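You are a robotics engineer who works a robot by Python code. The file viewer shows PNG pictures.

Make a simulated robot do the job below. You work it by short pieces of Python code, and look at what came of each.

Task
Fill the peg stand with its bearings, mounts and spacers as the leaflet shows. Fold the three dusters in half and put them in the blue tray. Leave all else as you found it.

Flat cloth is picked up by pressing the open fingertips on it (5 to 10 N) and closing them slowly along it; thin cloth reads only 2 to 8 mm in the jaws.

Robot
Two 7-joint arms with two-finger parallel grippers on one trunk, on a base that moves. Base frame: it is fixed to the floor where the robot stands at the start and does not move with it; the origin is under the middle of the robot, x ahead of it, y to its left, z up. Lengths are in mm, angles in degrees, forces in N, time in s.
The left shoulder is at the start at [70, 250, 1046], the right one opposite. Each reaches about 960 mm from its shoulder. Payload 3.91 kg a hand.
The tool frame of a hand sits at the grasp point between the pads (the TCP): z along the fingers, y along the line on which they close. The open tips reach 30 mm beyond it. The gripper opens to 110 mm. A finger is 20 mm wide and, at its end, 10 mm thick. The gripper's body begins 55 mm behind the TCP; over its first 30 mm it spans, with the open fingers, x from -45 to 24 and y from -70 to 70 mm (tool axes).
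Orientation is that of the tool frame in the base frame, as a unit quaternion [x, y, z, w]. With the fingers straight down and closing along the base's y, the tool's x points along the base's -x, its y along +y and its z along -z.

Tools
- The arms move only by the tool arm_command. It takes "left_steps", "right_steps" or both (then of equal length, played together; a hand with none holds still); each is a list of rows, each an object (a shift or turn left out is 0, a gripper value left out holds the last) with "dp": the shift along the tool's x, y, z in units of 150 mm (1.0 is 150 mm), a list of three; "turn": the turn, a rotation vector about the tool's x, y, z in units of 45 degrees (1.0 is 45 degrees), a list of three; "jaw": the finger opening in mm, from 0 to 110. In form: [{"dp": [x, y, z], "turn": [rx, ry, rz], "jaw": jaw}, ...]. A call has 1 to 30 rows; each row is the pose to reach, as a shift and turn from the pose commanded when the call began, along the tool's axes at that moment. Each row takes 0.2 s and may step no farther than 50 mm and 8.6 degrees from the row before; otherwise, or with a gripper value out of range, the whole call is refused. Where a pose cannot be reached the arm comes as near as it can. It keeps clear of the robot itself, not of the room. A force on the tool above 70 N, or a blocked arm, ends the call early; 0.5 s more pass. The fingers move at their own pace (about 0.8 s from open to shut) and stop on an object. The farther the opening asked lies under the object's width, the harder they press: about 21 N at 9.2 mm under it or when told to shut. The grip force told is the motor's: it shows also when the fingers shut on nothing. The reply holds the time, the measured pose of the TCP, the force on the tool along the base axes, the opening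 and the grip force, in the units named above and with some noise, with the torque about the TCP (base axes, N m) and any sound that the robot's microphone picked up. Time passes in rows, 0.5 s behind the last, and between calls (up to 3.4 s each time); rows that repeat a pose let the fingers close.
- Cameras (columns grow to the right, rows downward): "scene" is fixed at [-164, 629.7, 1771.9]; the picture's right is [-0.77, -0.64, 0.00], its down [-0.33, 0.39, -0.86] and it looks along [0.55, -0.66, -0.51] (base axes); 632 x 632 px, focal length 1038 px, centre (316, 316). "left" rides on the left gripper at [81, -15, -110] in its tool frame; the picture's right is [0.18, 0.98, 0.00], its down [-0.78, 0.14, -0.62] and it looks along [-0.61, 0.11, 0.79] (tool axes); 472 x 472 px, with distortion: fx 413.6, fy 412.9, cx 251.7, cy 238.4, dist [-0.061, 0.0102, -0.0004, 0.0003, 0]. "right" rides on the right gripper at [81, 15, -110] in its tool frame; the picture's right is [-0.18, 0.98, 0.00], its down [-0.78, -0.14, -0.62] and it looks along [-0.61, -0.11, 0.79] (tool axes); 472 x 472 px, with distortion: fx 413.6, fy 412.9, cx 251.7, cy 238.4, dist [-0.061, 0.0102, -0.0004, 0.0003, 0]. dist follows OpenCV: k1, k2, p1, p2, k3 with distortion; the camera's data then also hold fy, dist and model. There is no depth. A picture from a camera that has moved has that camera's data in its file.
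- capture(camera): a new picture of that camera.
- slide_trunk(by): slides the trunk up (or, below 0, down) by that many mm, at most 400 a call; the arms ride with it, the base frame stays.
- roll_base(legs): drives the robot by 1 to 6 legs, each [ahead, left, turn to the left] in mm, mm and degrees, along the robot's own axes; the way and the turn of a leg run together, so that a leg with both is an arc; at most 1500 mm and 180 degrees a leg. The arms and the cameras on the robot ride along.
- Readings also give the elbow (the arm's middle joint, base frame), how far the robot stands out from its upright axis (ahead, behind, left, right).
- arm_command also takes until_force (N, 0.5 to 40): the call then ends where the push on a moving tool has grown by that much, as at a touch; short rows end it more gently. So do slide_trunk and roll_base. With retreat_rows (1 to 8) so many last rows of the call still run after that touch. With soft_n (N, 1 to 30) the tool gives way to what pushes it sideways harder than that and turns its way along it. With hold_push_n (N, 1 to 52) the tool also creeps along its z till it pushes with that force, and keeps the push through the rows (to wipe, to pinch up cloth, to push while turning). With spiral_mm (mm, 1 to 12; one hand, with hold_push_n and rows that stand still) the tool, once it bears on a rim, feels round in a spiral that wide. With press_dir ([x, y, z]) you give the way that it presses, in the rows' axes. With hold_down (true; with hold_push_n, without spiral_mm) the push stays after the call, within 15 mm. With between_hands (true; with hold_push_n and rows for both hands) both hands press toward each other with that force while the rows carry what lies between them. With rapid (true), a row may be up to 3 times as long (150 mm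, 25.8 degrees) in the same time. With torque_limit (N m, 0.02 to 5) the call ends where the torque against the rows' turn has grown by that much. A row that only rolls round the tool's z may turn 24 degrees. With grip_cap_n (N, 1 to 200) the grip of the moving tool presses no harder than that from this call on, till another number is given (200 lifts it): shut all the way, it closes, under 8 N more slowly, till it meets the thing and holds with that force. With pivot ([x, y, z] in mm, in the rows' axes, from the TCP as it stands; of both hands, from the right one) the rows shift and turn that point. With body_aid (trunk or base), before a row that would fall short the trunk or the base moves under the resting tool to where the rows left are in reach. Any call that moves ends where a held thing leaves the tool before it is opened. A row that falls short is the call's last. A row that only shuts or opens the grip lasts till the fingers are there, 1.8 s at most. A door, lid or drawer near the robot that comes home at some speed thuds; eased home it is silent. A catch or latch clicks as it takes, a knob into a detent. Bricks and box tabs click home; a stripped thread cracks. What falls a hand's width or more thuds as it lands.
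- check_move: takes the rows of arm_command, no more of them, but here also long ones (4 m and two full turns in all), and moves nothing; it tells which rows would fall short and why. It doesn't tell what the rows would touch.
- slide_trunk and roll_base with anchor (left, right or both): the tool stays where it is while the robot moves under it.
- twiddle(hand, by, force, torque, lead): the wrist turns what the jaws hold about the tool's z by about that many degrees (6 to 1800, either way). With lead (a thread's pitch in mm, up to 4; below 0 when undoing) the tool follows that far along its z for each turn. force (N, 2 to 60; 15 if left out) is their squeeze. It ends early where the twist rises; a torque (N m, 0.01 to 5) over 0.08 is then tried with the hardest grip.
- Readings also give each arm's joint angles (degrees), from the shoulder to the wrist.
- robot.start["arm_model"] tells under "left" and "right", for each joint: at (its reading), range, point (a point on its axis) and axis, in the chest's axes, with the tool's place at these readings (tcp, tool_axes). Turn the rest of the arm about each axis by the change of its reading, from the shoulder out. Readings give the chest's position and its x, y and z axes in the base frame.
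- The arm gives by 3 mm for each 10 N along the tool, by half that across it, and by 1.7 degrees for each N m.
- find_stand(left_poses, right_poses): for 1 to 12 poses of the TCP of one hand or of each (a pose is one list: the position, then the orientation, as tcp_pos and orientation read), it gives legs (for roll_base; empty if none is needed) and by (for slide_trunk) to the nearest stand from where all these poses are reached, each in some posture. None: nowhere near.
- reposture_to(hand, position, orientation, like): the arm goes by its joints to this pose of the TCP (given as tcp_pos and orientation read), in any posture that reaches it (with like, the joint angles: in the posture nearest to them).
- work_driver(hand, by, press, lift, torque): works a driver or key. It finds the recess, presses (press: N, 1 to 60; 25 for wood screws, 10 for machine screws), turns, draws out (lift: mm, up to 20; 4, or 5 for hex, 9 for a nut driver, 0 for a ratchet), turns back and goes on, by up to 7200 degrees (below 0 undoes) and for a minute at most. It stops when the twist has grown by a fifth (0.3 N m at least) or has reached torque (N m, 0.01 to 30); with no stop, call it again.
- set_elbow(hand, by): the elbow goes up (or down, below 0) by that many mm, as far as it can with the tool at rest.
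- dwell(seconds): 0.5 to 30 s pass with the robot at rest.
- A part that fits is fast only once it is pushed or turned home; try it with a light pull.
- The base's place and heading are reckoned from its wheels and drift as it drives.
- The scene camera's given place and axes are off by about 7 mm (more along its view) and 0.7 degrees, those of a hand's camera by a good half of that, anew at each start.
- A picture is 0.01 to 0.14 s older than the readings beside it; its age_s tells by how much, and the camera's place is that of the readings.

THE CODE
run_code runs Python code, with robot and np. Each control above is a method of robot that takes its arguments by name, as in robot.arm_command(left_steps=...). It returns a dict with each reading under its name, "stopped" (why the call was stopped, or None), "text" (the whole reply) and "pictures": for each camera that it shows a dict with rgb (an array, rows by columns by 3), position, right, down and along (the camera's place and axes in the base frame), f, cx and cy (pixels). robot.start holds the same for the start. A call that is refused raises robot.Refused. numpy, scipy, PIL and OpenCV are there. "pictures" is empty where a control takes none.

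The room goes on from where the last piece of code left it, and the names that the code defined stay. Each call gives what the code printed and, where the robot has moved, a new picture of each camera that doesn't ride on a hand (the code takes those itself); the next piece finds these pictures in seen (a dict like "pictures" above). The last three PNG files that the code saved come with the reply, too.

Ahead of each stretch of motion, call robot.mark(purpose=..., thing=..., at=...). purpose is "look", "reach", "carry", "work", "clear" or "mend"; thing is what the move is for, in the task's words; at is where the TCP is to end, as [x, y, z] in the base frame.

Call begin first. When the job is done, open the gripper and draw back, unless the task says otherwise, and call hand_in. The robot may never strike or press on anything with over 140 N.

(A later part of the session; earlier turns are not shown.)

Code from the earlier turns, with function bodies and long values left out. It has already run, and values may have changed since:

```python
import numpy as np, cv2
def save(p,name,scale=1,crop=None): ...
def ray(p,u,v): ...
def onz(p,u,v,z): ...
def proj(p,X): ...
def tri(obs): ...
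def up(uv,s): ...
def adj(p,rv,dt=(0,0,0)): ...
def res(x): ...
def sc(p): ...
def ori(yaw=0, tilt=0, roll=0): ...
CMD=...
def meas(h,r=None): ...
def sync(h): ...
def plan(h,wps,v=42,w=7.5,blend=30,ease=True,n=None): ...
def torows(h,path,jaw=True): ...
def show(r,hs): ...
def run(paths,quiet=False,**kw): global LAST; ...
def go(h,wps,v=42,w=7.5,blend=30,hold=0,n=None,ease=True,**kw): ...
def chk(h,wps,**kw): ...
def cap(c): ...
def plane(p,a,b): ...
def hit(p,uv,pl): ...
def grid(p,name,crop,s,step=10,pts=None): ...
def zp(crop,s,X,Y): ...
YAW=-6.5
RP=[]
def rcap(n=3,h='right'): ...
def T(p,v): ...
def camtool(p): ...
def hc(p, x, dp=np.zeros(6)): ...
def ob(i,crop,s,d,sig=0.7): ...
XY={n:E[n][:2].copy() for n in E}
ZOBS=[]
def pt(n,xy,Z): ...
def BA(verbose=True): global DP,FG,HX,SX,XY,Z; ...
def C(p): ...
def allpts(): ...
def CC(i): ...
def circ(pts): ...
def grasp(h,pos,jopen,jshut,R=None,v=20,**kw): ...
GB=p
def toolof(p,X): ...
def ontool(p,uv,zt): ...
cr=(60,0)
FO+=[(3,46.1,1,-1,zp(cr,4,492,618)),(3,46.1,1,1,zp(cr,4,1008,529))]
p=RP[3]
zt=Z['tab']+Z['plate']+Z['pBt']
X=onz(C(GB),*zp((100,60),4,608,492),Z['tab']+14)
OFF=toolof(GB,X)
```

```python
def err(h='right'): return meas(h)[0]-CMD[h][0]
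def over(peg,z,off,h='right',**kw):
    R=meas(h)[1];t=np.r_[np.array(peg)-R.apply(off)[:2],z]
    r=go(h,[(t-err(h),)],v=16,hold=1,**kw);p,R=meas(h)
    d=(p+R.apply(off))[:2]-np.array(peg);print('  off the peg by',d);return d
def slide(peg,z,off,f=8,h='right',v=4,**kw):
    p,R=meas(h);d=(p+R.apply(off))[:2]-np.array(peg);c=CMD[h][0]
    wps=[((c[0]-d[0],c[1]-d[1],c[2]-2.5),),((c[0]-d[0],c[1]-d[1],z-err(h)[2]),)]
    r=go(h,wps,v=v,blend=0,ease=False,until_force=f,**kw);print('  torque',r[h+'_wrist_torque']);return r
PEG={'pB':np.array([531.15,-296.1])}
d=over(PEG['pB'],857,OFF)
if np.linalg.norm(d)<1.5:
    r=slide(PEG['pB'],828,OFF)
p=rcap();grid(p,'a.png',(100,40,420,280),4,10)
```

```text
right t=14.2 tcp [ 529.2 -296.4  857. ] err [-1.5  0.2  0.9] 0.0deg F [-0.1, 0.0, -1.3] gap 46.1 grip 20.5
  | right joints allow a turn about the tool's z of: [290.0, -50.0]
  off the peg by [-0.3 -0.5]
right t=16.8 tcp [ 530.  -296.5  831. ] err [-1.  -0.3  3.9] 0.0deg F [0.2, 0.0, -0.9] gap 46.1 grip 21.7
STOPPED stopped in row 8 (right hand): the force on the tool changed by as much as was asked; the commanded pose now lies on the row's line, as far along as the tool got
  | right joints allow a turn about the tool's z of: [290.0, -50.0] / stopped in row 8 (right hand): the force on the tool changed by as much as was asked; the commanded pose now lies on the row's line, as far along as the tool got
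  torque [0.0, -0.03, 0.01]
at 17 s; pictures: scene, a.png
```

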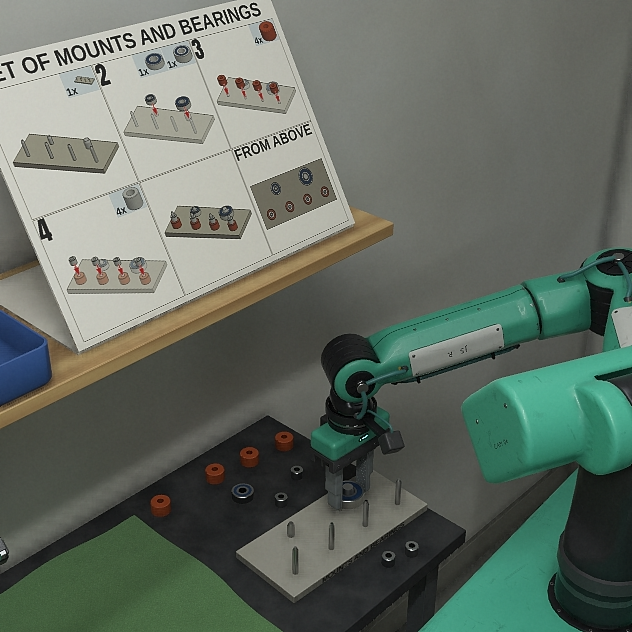

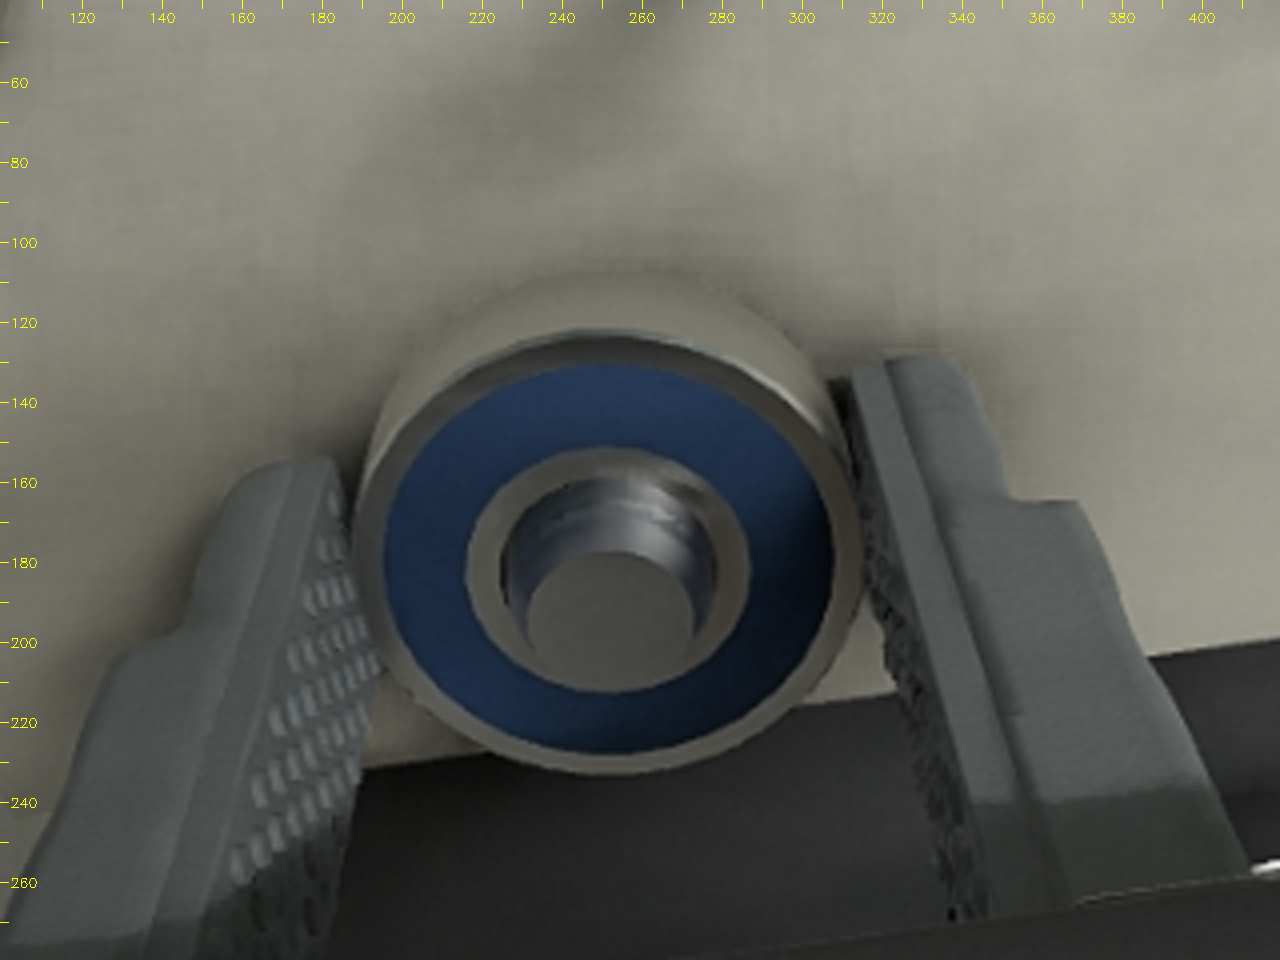

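```python
def release(h,jaw,up=None):
    c=CMD[h];return [(c[0],c[1],jaw)]
def leave(h,jaw,wps,hold=0,**kw):
    # open, then flow on along the waypoints in the same call
    first=release(h,jaw);old=list(CMD[h]);CMD[h][2]=jaw;path=plan(h,wps,**kw);CMD[h]=old
    return run({h:first+path+[path[-1]]*hold})
CMD['right'][1]=ori(YAW)
robot.mark(purpose='clear',thing='large bearing',at=[530,-296,868])
r=leave('right',57,[((532,-296,866),)],v=30)
robot.mark(purpose='reach',thing='small bearing',at=[*XY['b'],818])
r=go('right',[((*(XY['b']+[1,-.7]),856),ori(YAW),52)],hold=1)
p=rcap();print(len(RP)-1)
grid(p,'a.png',(0,0,472,320),3,20,proj(C(p),allpts()))
```

```text
right t=18.4 tcp [ 531.7 -296.   865.4] err [-0.3  0.  -0.6] 0.0deg F [0.0, 0.3, -0.5] gap 57.0 grip 0.2
  | right joints allow a turn about the tool's z of: [290.0, -50.0]
right t=20.0 tcp [ 658.2 -213.3  856. ] err [-0.1  1.5  0. ] 0.3deg F [0.1, 0.1, -0.5] gap 51.0 grip 0.1
  | right joints allow a turn about the tool's z of: [310.0, -40.0]
5
at 20 s; pictures: scene, a.png
```

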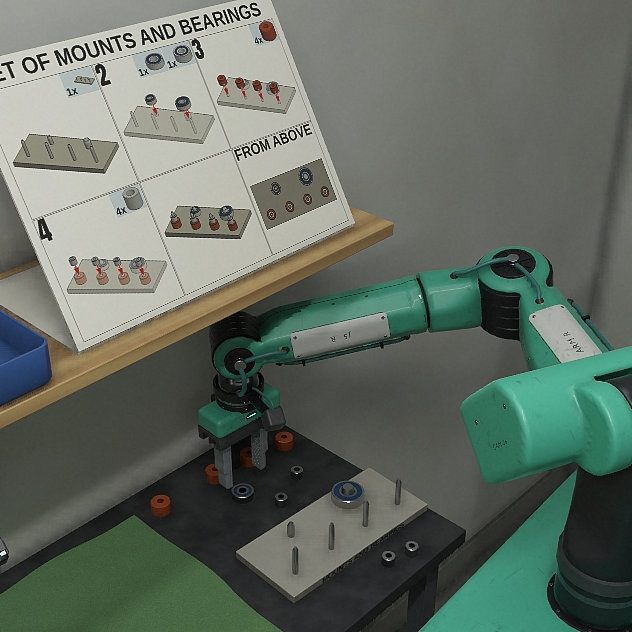

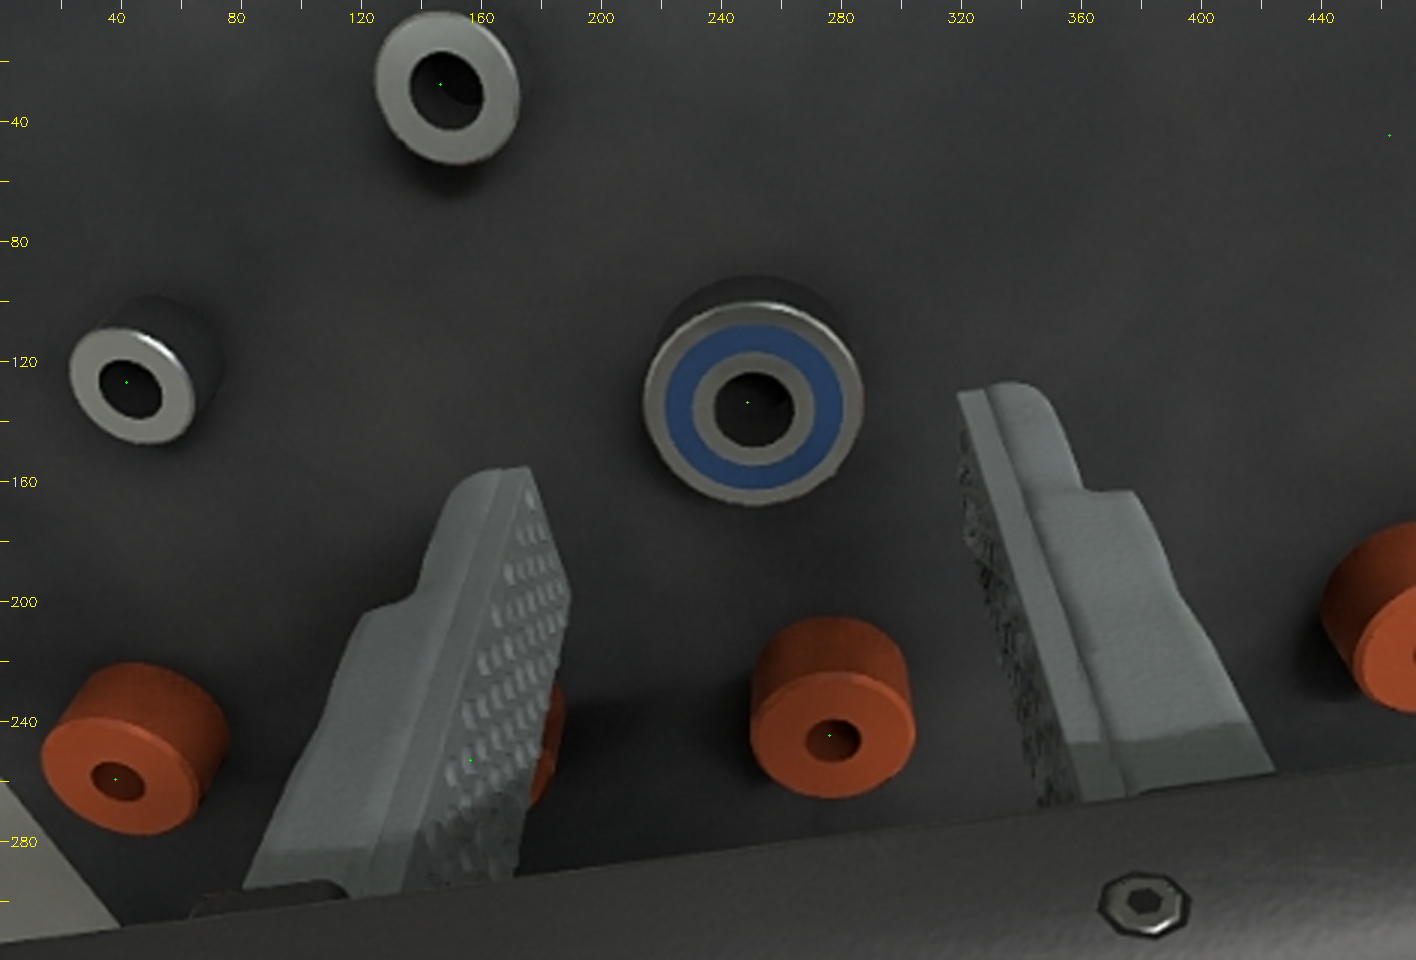

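```python
ob(5,(0,0),3,{'b':(754,410),'s1':(447,91),'s2':(131,390),'m2':(833,741),'m4':(118,781)},0.6)
ZOBS.append((lambda Z:Z['plate'],11.5,0.7))
BA()
p=RP[5]
def circpx(p,cr,s,pts,z): return circ([onz(C(p),*zp(cr,s,*q),z) for q in pts])
print('b outer',circpx(p,(0,0),3,[(644,402),(864,402),(754,505),(754,301)],Z['tab']+Z['b']),'bore',circpx(p,(0,0),3,[(714,409),(795,409),(754,372),(754,447)],Z['tab']+Z['b']))
print('m2',circpx(p,(0,0),3,[(751,735),(915,733),(833,797),(833,672)],Z['tab']+Z['m']),'bore',circpx(p,(0,0),3,[(805,741),(861,741),(833,719),(833,762)],Z['tab']+Z['m']))
print('s1',circpx(p,(0,0),3,[(376,80),(520,98),(440,12),(455,164)],Z['tab']+Z['s']),'bore',circpx(p,(0,0),3,[(409,88),(485,94),(444,51),(450,130)],Z['tab']+Z['s']))
X=onz(C(p),*zp((0,0),3,754,410),Z['tab']+Z['b']);print(X)
r=grasp('right',np.r_[X[:2],818.3]-err()*[1,1,0],48,19)
Gb=rcap()
robot.mark(purpose='carry',thing='small bearing',at=[*XY['pb'],830])
if 29<r['right_finger_gap']<34:
    r=go('right',[((650,-212,872),),((*(XY['pb']+[14,-3]),878),)],hold=1)
    p=rcap();print(len(RP)-1)
    grid(p,'b.png',(60,0,440,260),4,10,np.r_[proj(C(p),allpts())])
grid(Gb,'a.png',(160,100,340,240),6,10)
```

```text
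cost 37.0 n 87
hand [-0.07, -0.7, 0.2] [-5.7 -0.8  0.3] sd [0.8 0.6 1.5] scene [-0.   0.2 -0. ] [ 4.1 -2.9 -1.5] finger [ 1.3 -0. ]
{'tab': 785.4, 'plate': 11.6, 'pt': 43.5, 'pbt': 21.9, 'pBt': 21.6, 'm': 18.5, 'B': 13.9, 'b': 12.7, 's': 13.9} sd [1.8 0.6 0.5 0.7 0.8 1.1 0.8 1.  0.9]
{'m1': [727.1, -117.6], 'm2': [717.4, -217.7], 'm3': [704.9, -278.7], 'm4': [689.9, -342.0], 'B': [645.4, -124.1], 'b': [658.0, -213.8], 's1': [605.3, -237.6], 's2': [627.8, -298.7], 's3': [416.9, -238.7], 's4': [403.7, -273.8], 'p1': [493.4, -137.1], 'p2': [485.6, -203.0], 'p3': [478.1, -268.6], 'p4': [470.4, -334.0], 'pb': [544.1, -187.4], 'pB': [531.2, -296.7], 'c1': [579.7, -116.2], 'c2': [466.4, -103.6], 'c3': [437.0, -359.6], 'c4': [550.1, -373.5]}
big res [] fing [[0.7, -0.3], [2.0, -0.1], [0.1, 0.1], [0.5, 1.6], [-1.3, -1.3], [-0.5, 1.0], [-0.8, -0.1], [-0.9, -0.5], [0.4, -0.3]]
b outer (array([ 658.6, -213.5]), np.float64(31.915785146349208)) bore (array([ 658.9, -213.5]), np.float64(11.77697542197393))
m2 (array([ 717.5, -217.3]), np.float64(27.8229287576044)) bore (array([ 718.3, -217.5]), np.float64(9.583748117472082))
s1 (array([ 605.9, -237.2]), np.float64(17.79129093307936)) bore (array([ 606. , -237.4]), np.float64(9.338378589069137))
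[ 658.8 -213.5  798.1]
right t=21.7 tcp [ 658.5 -214.3  818.2] err [-0.4  0.8 -0.1] 0.4deg F [0.0, 0.3, -0.3] gap 30.2 grip 20.8
  | right joints allow a turn about the tool's z of: [300.0, -40.0]
right t=23.1 tcp [ 557.6 -189.8  878.2] err [-0.5  0.6  0.2] 0.1deg F [0.2, -0.1, -0.5] gap 30.2 grip 21.2
  | right joints allow a turn about the tool's z of: [290.0, -60.0]
7
at 23 s; pictures: scene, b.png, a.png
```

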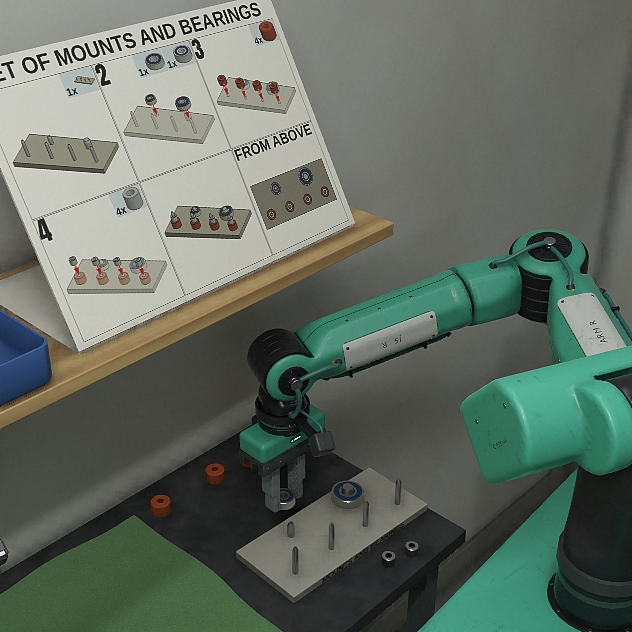

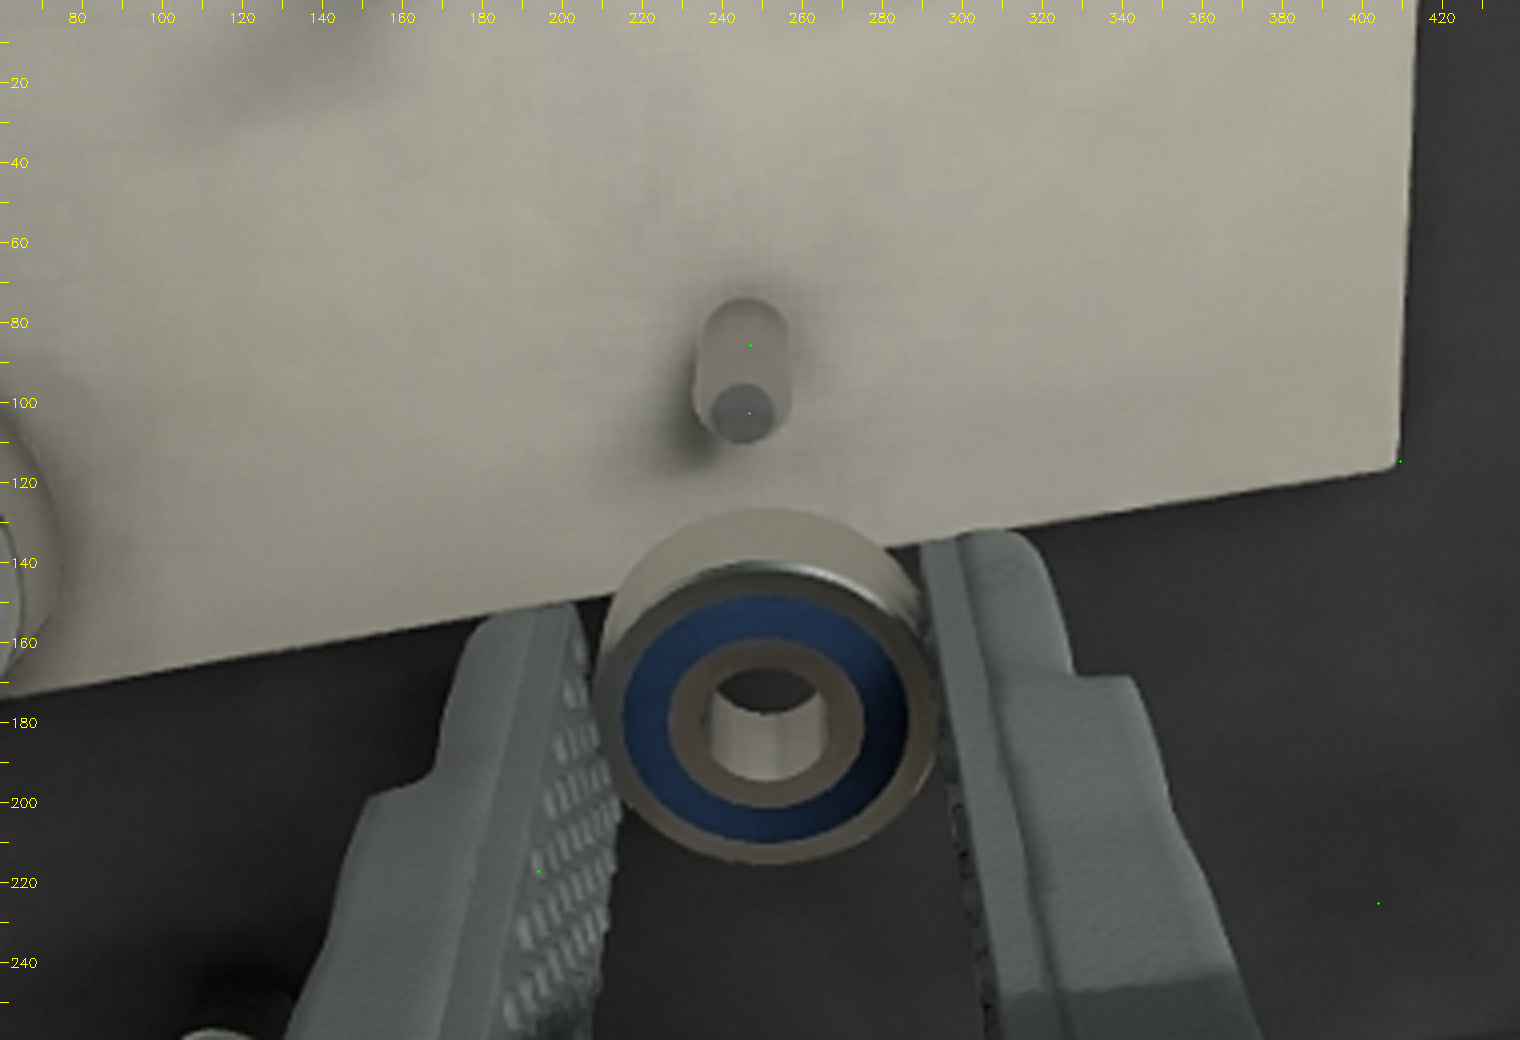

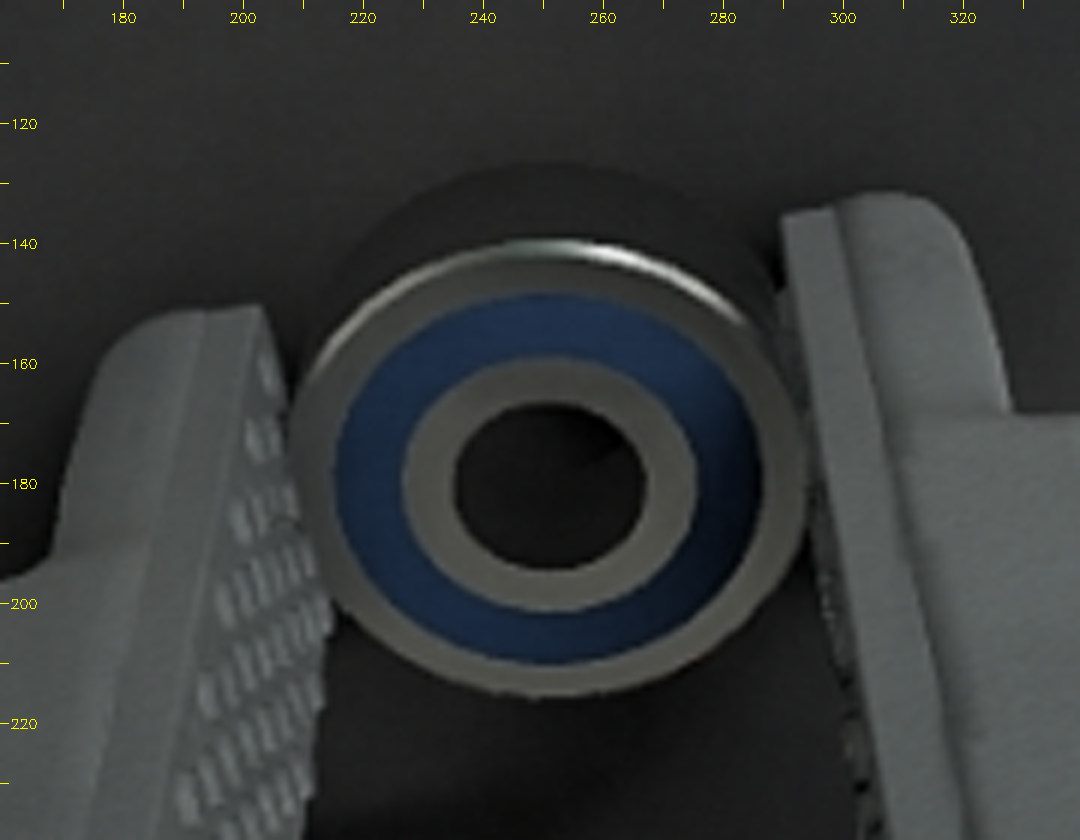

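```python
cr=(60,0)
ob(7,cr,4,{'pbt':(743,412),'c1':(1398,467),'pb':(745,341)},0.6)
BA(False)
X=onz(C(Gb),*zp((160,100),6,551,487),Z['tab']+Z['b']);OFF=toolof(Gb,X);print(X,OFF)
p=RP[7];zt=Z['tab']+Z['plate']+Z['pbt']
PEG['pb']=onz(C(p),*zp(cr,4,743,412),zt)[:2];print(PEG['pb'],XY['pb'])
zb=OFF[2]+Z['b']
d=over(PEG['pb'],zt+zb+3.5,OFF)
if np.linalg.norm(d)<1.5:
    r=slide(PEG['pb'],Z['tab']+Z['plate']+zb-3.5,OFF,f=6)
print('expected seat',Z['tab']+Z['plate']+zb)
p=rcap();grid(p,'a.png',(160,100,340,240),5,10)
```

```text
[ 658.9 -214.3  798.2] [-0.4  0.2 20. ]
[ 543.6 -187.9] [ 543.7 -187.6]
right t=24.2 tcp [ 542.8 -187.5  855.1] err [-0.9  1.2 -0.2] 0.2deg F [-0.1, -0.1, -0.7] gap 30.2 grip 21.2
  | right joints allow a turn about the tool's z of: [290.0, -60.0]
  off the peg by [-0.5  0.5]
right t=26.7 tcp [ 543.9 -188.4  829.9] err [-0.2  0.8  3.4] 0.2deg F [0.0, 0.2, -0.4] gap 30.2 grip 21.2
STOPPED stopped in row 8 (right hand): the force on the tool changed by as much as was asked; the commanded pose now lies on the row's line, as far along as the tool got
  | right joints allow a turn about the tool's z of: [280.0, -60.0] / stopped in row 8 (right hand): the force on the tool changed by as much as was asked; the commanded pose now lies on the row's line, as far along as the tool got
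  torque [-0.01, -0.01, 0.01]
expected seat 829.7978034903047
at 27 s; pictures: scene, a.png
```

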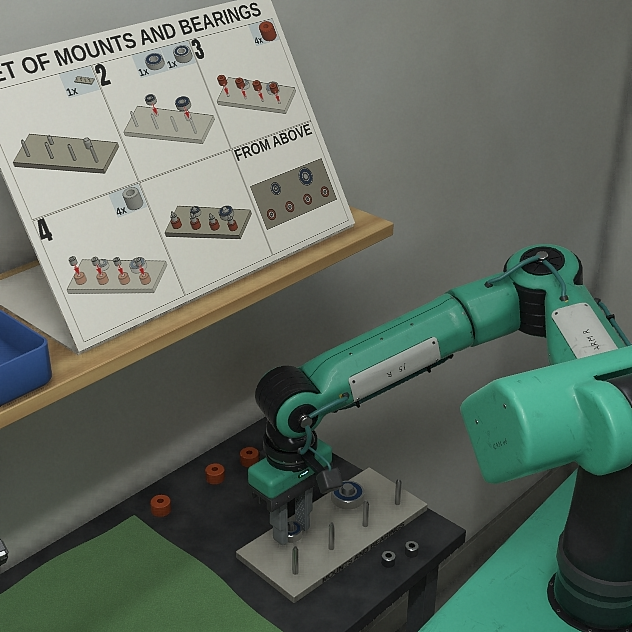

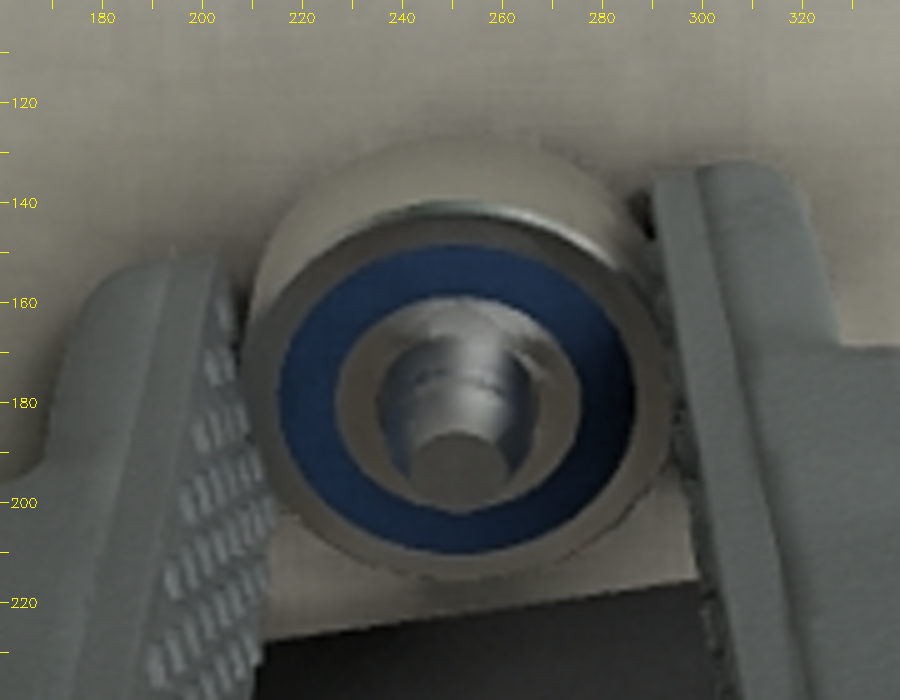

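```python
def clear_up(thing,jaw,z):
    CMD['right'][1]=ori(YAW);c=CMD['right'][0]
    robot.mark(purpose='clear',thing=thing,at=[c[0],c[1],z])
    return leave('right',jaw,[((c[0],c[1],z),)],v=30)
def fetch(n,thing,jopen,jshut,zg,zvia=None,fix=(0.4,-0.8)):
    t=XY[n]+np.array(fix);c=CMD['right'][0]
    robot.mark(purpose='reach',thing=thing,at=[*XY[n],zg])
    path=plan('right',[((*t,zvia or 858),ori(YAW),jopen),((*t,zg+8),)],blend=25)
    path+=[(np.r_[t,zg+2],ori(YAW),jopen),(np.r_[t,zg],ori(YAW),jopen),(np.r_[t,zg],ori(YAW),jopen),(np.r_[t,zg],ori(YAW),jshut),(np.r_[t,zg],ori(YAW),jshut)]
    r=run({'right':path});print('  elbow',r['right_elbow']);return r
def bring(pg,thing,zlift,zview,zend,dx=(14,0)):
    c=CMD['right'][0];t=XY[pg]+np.array(dx)
    robot.mark(purpose='carry',thing=thing,at=[*XY[pg],zend])
    u=(t-c[:2]);u/=np.linalg.norm(u)
    return go('right',[((*(c[:2]+3*u),zlift),),((*t,zview),)],hold=1)
clear_up('small bearing',43,864)
r=fetch('m1','mount',44,15,821)
G=rcap();grid(G,'a.png',(160,100,340,240),6,10)
if 24<r['right_finger_gap']<30:
    r=bring('p1','mount',880,905,833)
    p=rcap();print(len(RP)-1)
    grid(p,'b.png',(60,0,440,260),4,10,np.r_[proj(C(p),allpts())])
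```

```text
right t=28.2 tcp [ 543.7 -188.1  863.6] err [-0.2  0.3 -0.4] 0.3deg F [0.2, -0.1, -0.3] gap 43.4 grip 0.0
  | right joints allow a turn about the tool's z of: [290.0, -60.0]
right t=31.0 tcp [ 726.8 -117.6  820. ] err [-0.6  0.9 -1. ] 0.2deg F [0.0, 0.0, -0.8] gap 25.0 grip 21.1
  | right joints allow a turn about the tool's z of: [310.0, -40.0]
  elbow [452.9, -362.9, 1077.0]
right t=33.3 tcp [ 507.2 -137.2  904.3] err [-0.1  0.  -0.7] 0.1deg F [0.2, 0.2, -0.2] gap 25.0 grip 20.0
  | right joints allow a turn about the tool's z of: [290.0, -70.0]
10
at 33 s; pictures: scene, a.png, b.png
```

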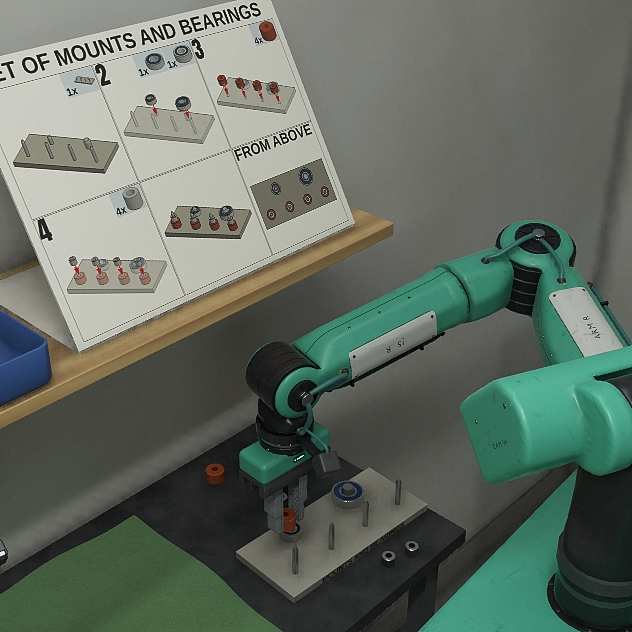

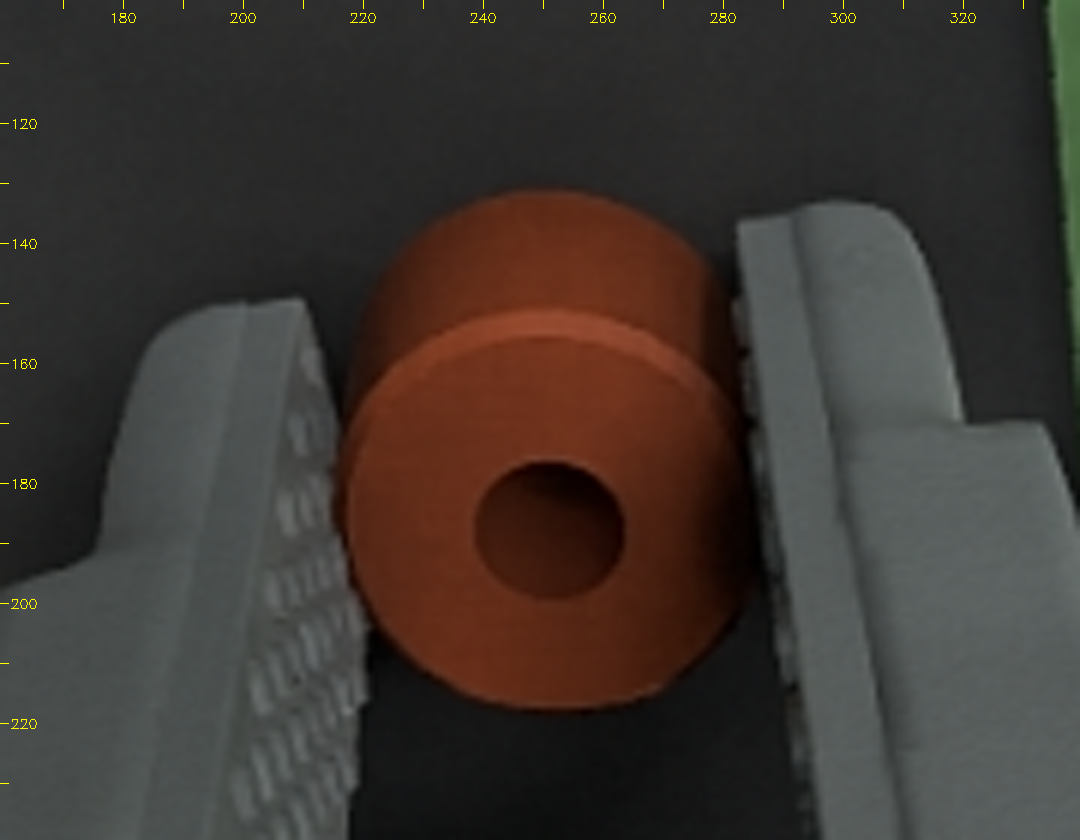

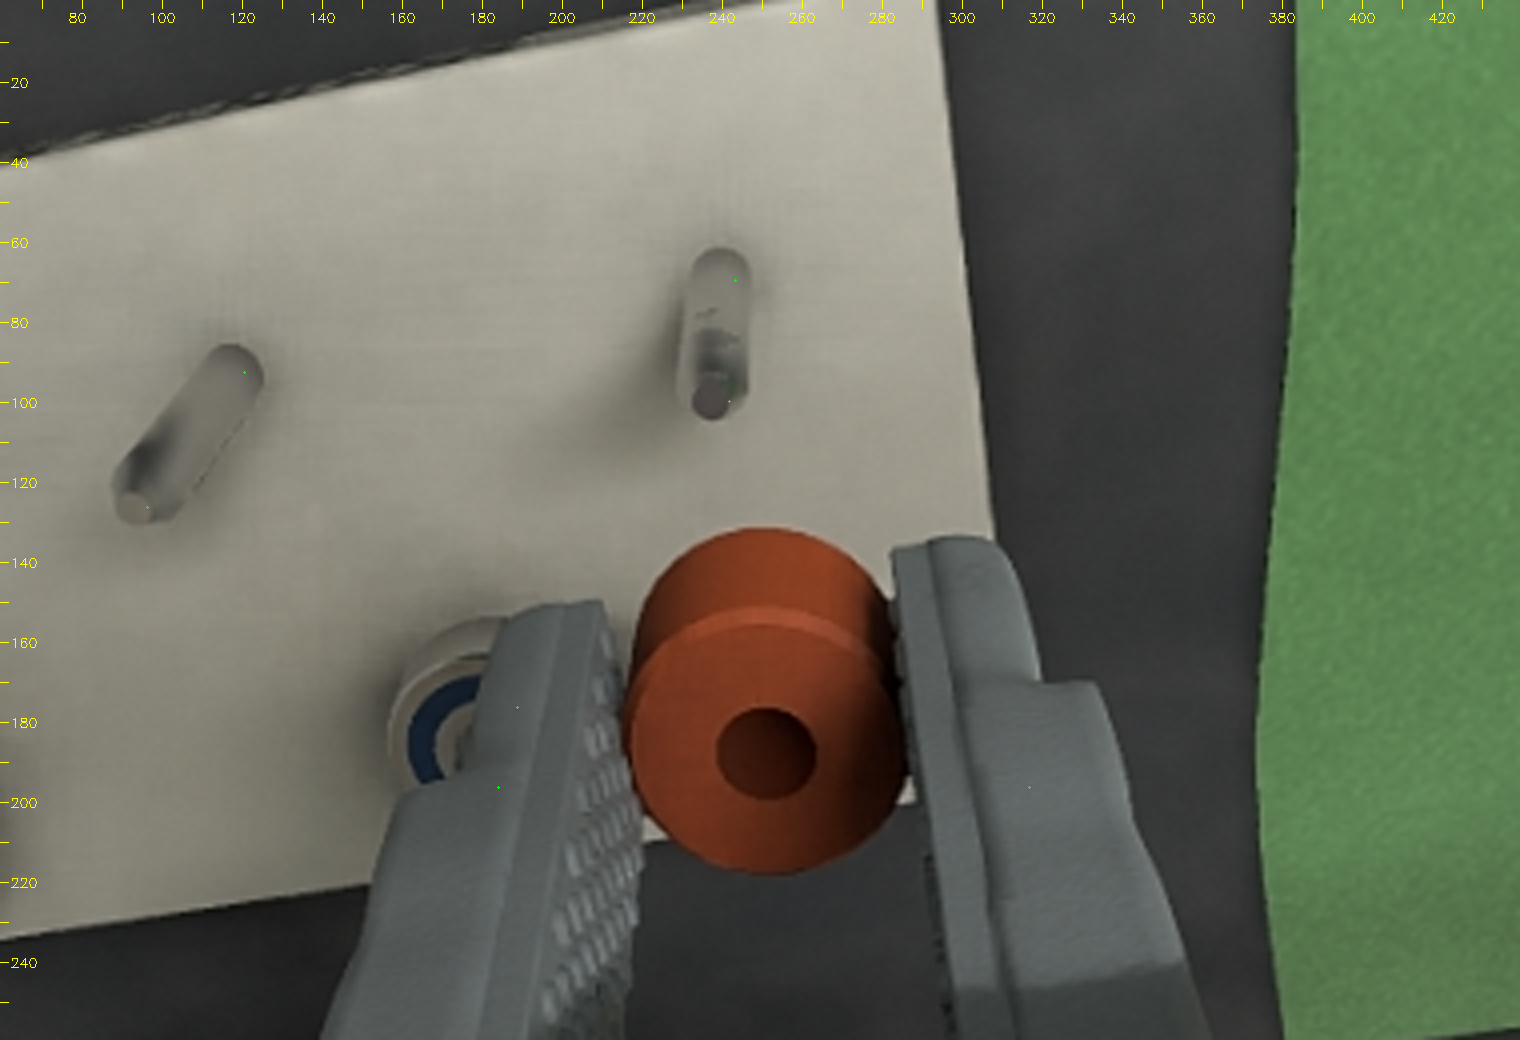

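```python
def pegtip(p,cr,s,xy,n):
    zt=Z['tab']+Z['plate']+Z['pt'];PEG[n]=onz(C(p),*zp(cr,s,*xy),zt)[:2];print(n,PEG[n],'fit',XY[n]);return zt
def put(n,OFF,H,zseat,f=6):
    zt=Z['tab']+Z['plate']+Z['pt'];zb=OFF[2]+H
    d=over(PEG[n],zt+zb+3.5,OFF)
    if np.linalg.norm(d)<1.6:
        r=slide(PEG[n],zseat+zb-3.5,OFF,f=f,v=5)
    print('expected seat',zseat+zb)
p=RP[10];pegtip(p,(60,0),4,(711,401),'p1');print('base',onz(C(p),*zp((60,0),4,720,278),797))
X=onz(C(G),*zp((160,100),6,550,531),Z['tab']+Z['m']);OFF=toolof(G,X);print(X,OFF)
put('p1',OFF,Z['m'],Z['tab']+Z['plate'])
p=rcap();grid(p,'a.png',(160,100,340,260),5,10)
```

```text
p1 [ 492.7 -139.1] fit [ 493.3 -137.2]
base [ 492.5 -139.   797. ]
[ 728.1 -118.1  804. ] [-1.4 -0.3 16. ]
right t=34.1 tcp [ 491.3 -138.6  878.6] err [-0.1  0.1 -0.7] 0.2deg F [0.0, 0.2, -0.5] gap 25.0 grip 20.4
  | right joints allow a turn about the tool's z of: [280.0, -70.0]
  off the peg by [ 0. -0.]
right t=37.1 tcp [ 491.7 -138.5  831.2] err [0.3 0.2 2.4] 0.1deg F [0.0, 0.1, -0.3] gap 27.0 grip 20.8
STOPPED stopped in row 11 (right hand): the force on the tool changed by as much as was asked; the commanded pose now lies on the row's line, as far along as the tool got
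  | right joints allow a turn about the tool's z of: [270.0, -70.0] / stopped in row 11 (right hand): the force on the tool changed by as much as was asked; the commanded pose now lies on the row's line, as far along as the tool got
  torque [0.0, 0.01, 0.01]
expected seat 831.5954975258867
at 37 s; pictures: scene, a.png
```

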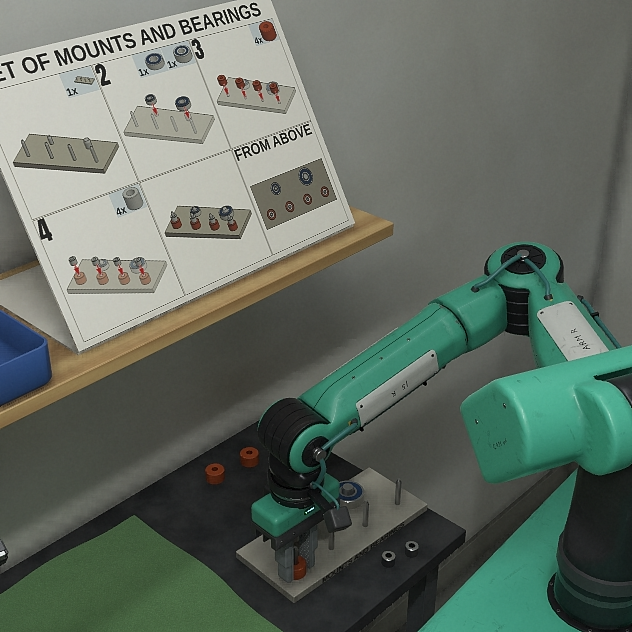

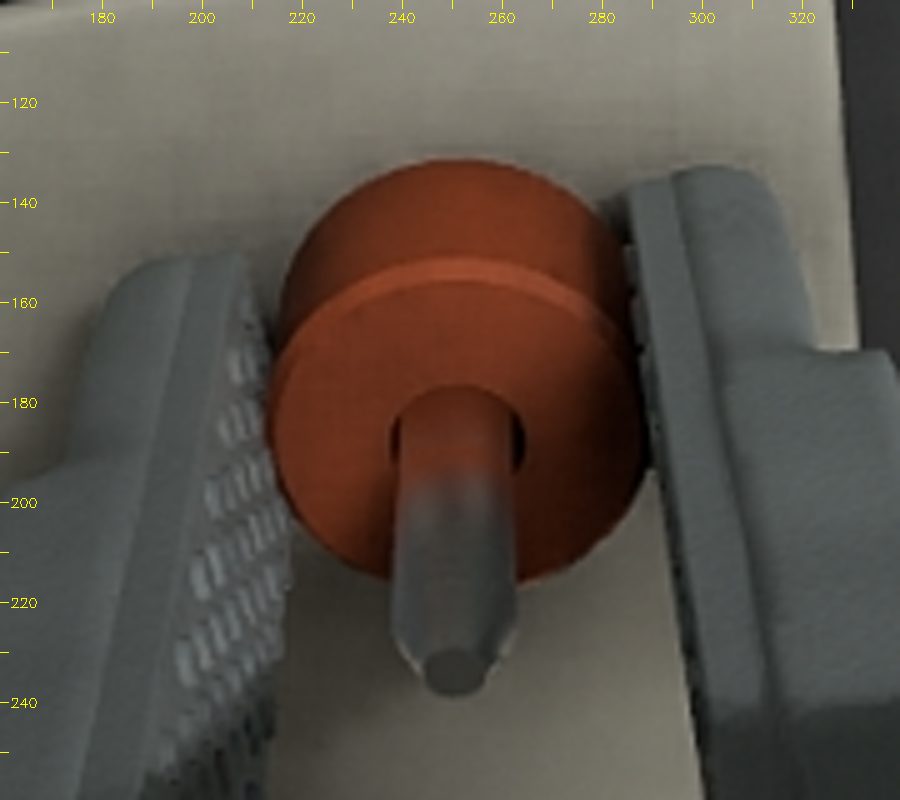

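```python
def cycle(prev,jrel,n,pg,thing,jopen,jshut,zg,gaps,zview,zend,zup=878,**kw):
    global G
    clear_up(prev,jrel,zup)
    r=fetch(n,thing,jopen,jshut,zg,**kw)
    G=rcap(2)
    if gaps[0]<r['right_finger_gap']<gaps[1]:
        r=bring(pg,thing,884,zview,zend)
        p=rcap();print(len(RP)-1)
        grid(p,'b.png',(160,40,340,240),5,10,np.r_[proj(C(p),allpts())])
    else: grid(G,'a.png',(160,100,340,240),6,10)
cycle('mount',39,'m2','p2','mount',44,15,821.5,(23,30),905,833)
```

```text
right t=38.6 tcp [ 490.8 -138.6  877.8] err [-0.9 -0.1 -0.2] 0.1deg F [-0.1, 0.2, -0.9] gap 39.0 grip 0.0
  | right joints allow a turn about the tool's z of: [280.0, -70.0]
right t=41.6 tcp [ 717.1 -219.   821.9] err [-0.6 -0.4  0.4] 0.2deg F [0.3, 0.2, -0.4] gap 25.0 grip 21.1
  | right joints allow a turn about the tool's z of: [310.0, -30.0]
  elbow [422.1, -438.0, 1080.0]
right t=43.6 tcp [ 498.7 -203.5  905.6] err [-0.8 -0.4  0.6] 0.4deg F [0.4, 0.2, -0.5] gap 25.0 grip 20.9
  | right joints allow a turn about the tool's z of: [290.0, -60.0]
13
at 44 s; pictures: scene, b.png
```

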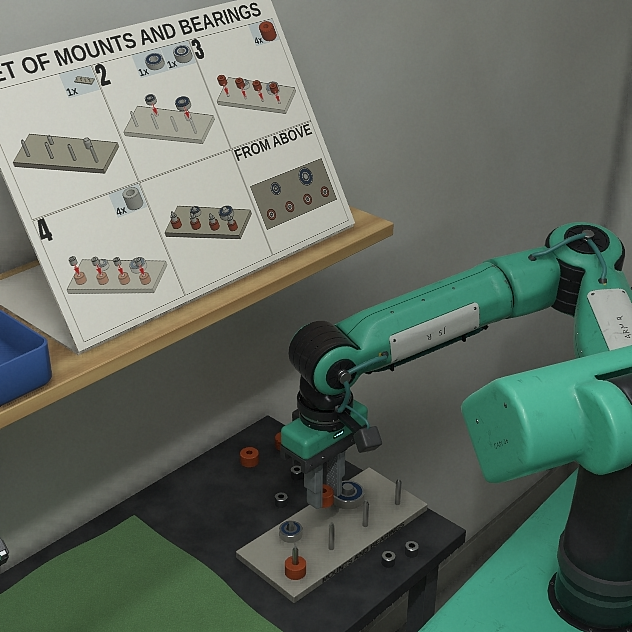

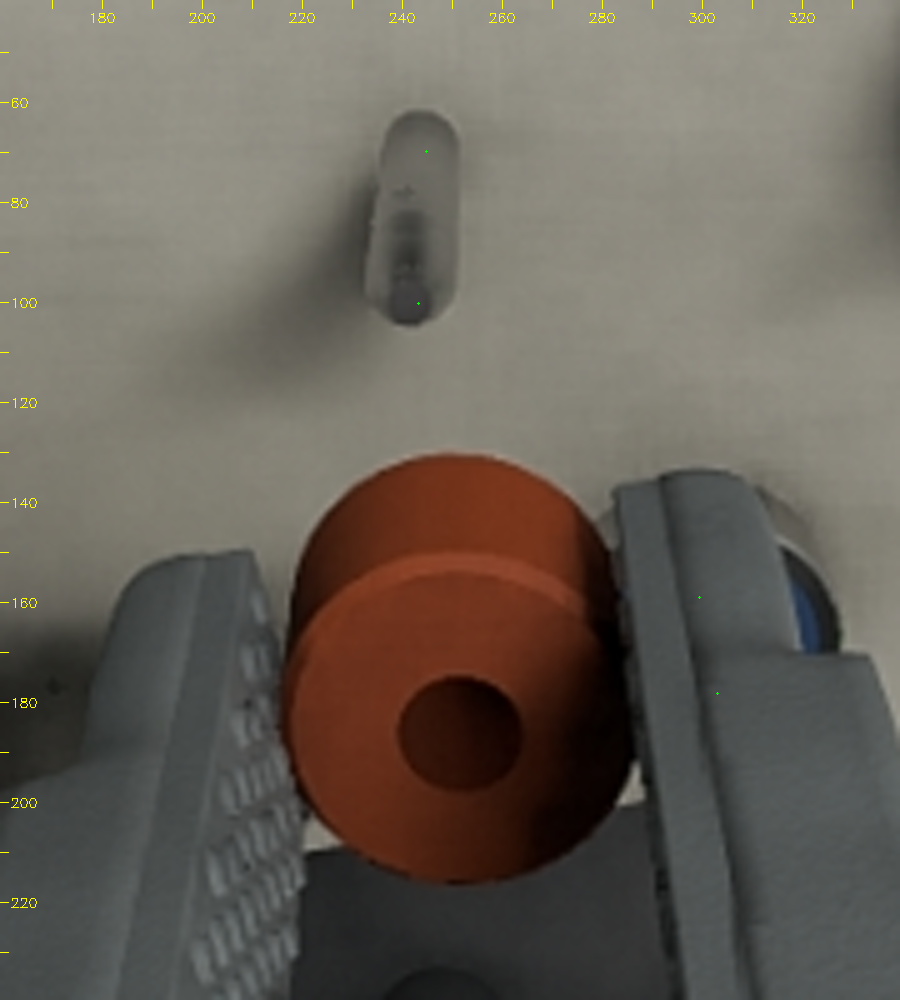

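```python
def place(pg,tip,bore,H,zseat):
    p=RP[-1];pegtip(p,(160,40),5,tip,pg)
    zt=G['tcp'][2]-Z['tab']-H
    OFF=ontool(p,zp((160,40),5,*bore),zt);print('off',OFF)
    put(pg,OFF,H,zseat)
    q=rcap(2);grid(q,'a.png',(180,110,320,260),4,10)
    ok=abs(meas('right')[0][2]-(zseat+zt+H))<1.8;print('seated',ok);return ok
ZP=Z['tab']+Z['plate']
if place('p2',(410,303),(461,734),Z['m'],ZP):
    cycle('mount',39,'m3','p3','mount',44,15,821.5,(23,30),905,833,fix=(0.6,0))
```

```text
p2 [ 485.3 -203.8] fit [ 485.5 -203.1]
off [-1.8  0.2 17.9]
right t=44.5 tcp [ 483.9 -203.6  879.8] err [-0.4 -0.3 -0.1] 0.4deg F [0.0, 0.1, -0.6] gap 25.0 grip 21.1
  | right joints allow a turn about the tool's z of: [280.0, -60.0]
  off the peg by [0.4 0.1]
right t=47.3 tcp [ 483.9 -203.6  832.5] err [-0.  -0.2  2.4] 0.4deg F [0.0, 0.2, -0.3] gap 27.0 grip 20.5
STOPPED stopped in row 10 (right hand): the force on the tool changed by as much as was asked; the commanded pose now lies on the row's line, as far along as the tool got
  | right joints allow a turn about the tool's z of: [270.0, -60.0] / stopped in row 10 (right hand): the force on the tool changed by as much as was asked; the commanded pose now lies on the row's line, as far along as the tool got
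  torque [-0.02, 0.01, 0.01]
expected seat 833.4975192408552
seated True
right t=48.7 tcp [ 483.3 -203.9  878.2] err [-0.6 -0.3  0.2] 0.4deg F [0.1, 0.1, -0.2] gap 39.0 grip 0.1
  | right joints allow a turn about the tool's z of: [280.0, -60.0]
right t=51.5 tcp [ 705.7 -278.8  820.8] err [ 0.3 -0.1 -0.7] 0.4deg F [0.2, 0.3, -0.1] gap 24.6 grip 20.5
  | right joints allow a turn about the tool's z of: [320.0, -30.0]
  elbow [398.1, -478.1, 1079.1]
right t=53.6 tcp [ 491.7 -269.1  904.7] err [-0.3 -0.4 -0.3] 0.4deg F [0.1, -0.1, -0.6] gap 24.6 grip 20.3
  | right joints allow a turn about the tool's z of: [290.0, -60.0]
16
at 54 s; pictures: scene, a.png, b.png
```

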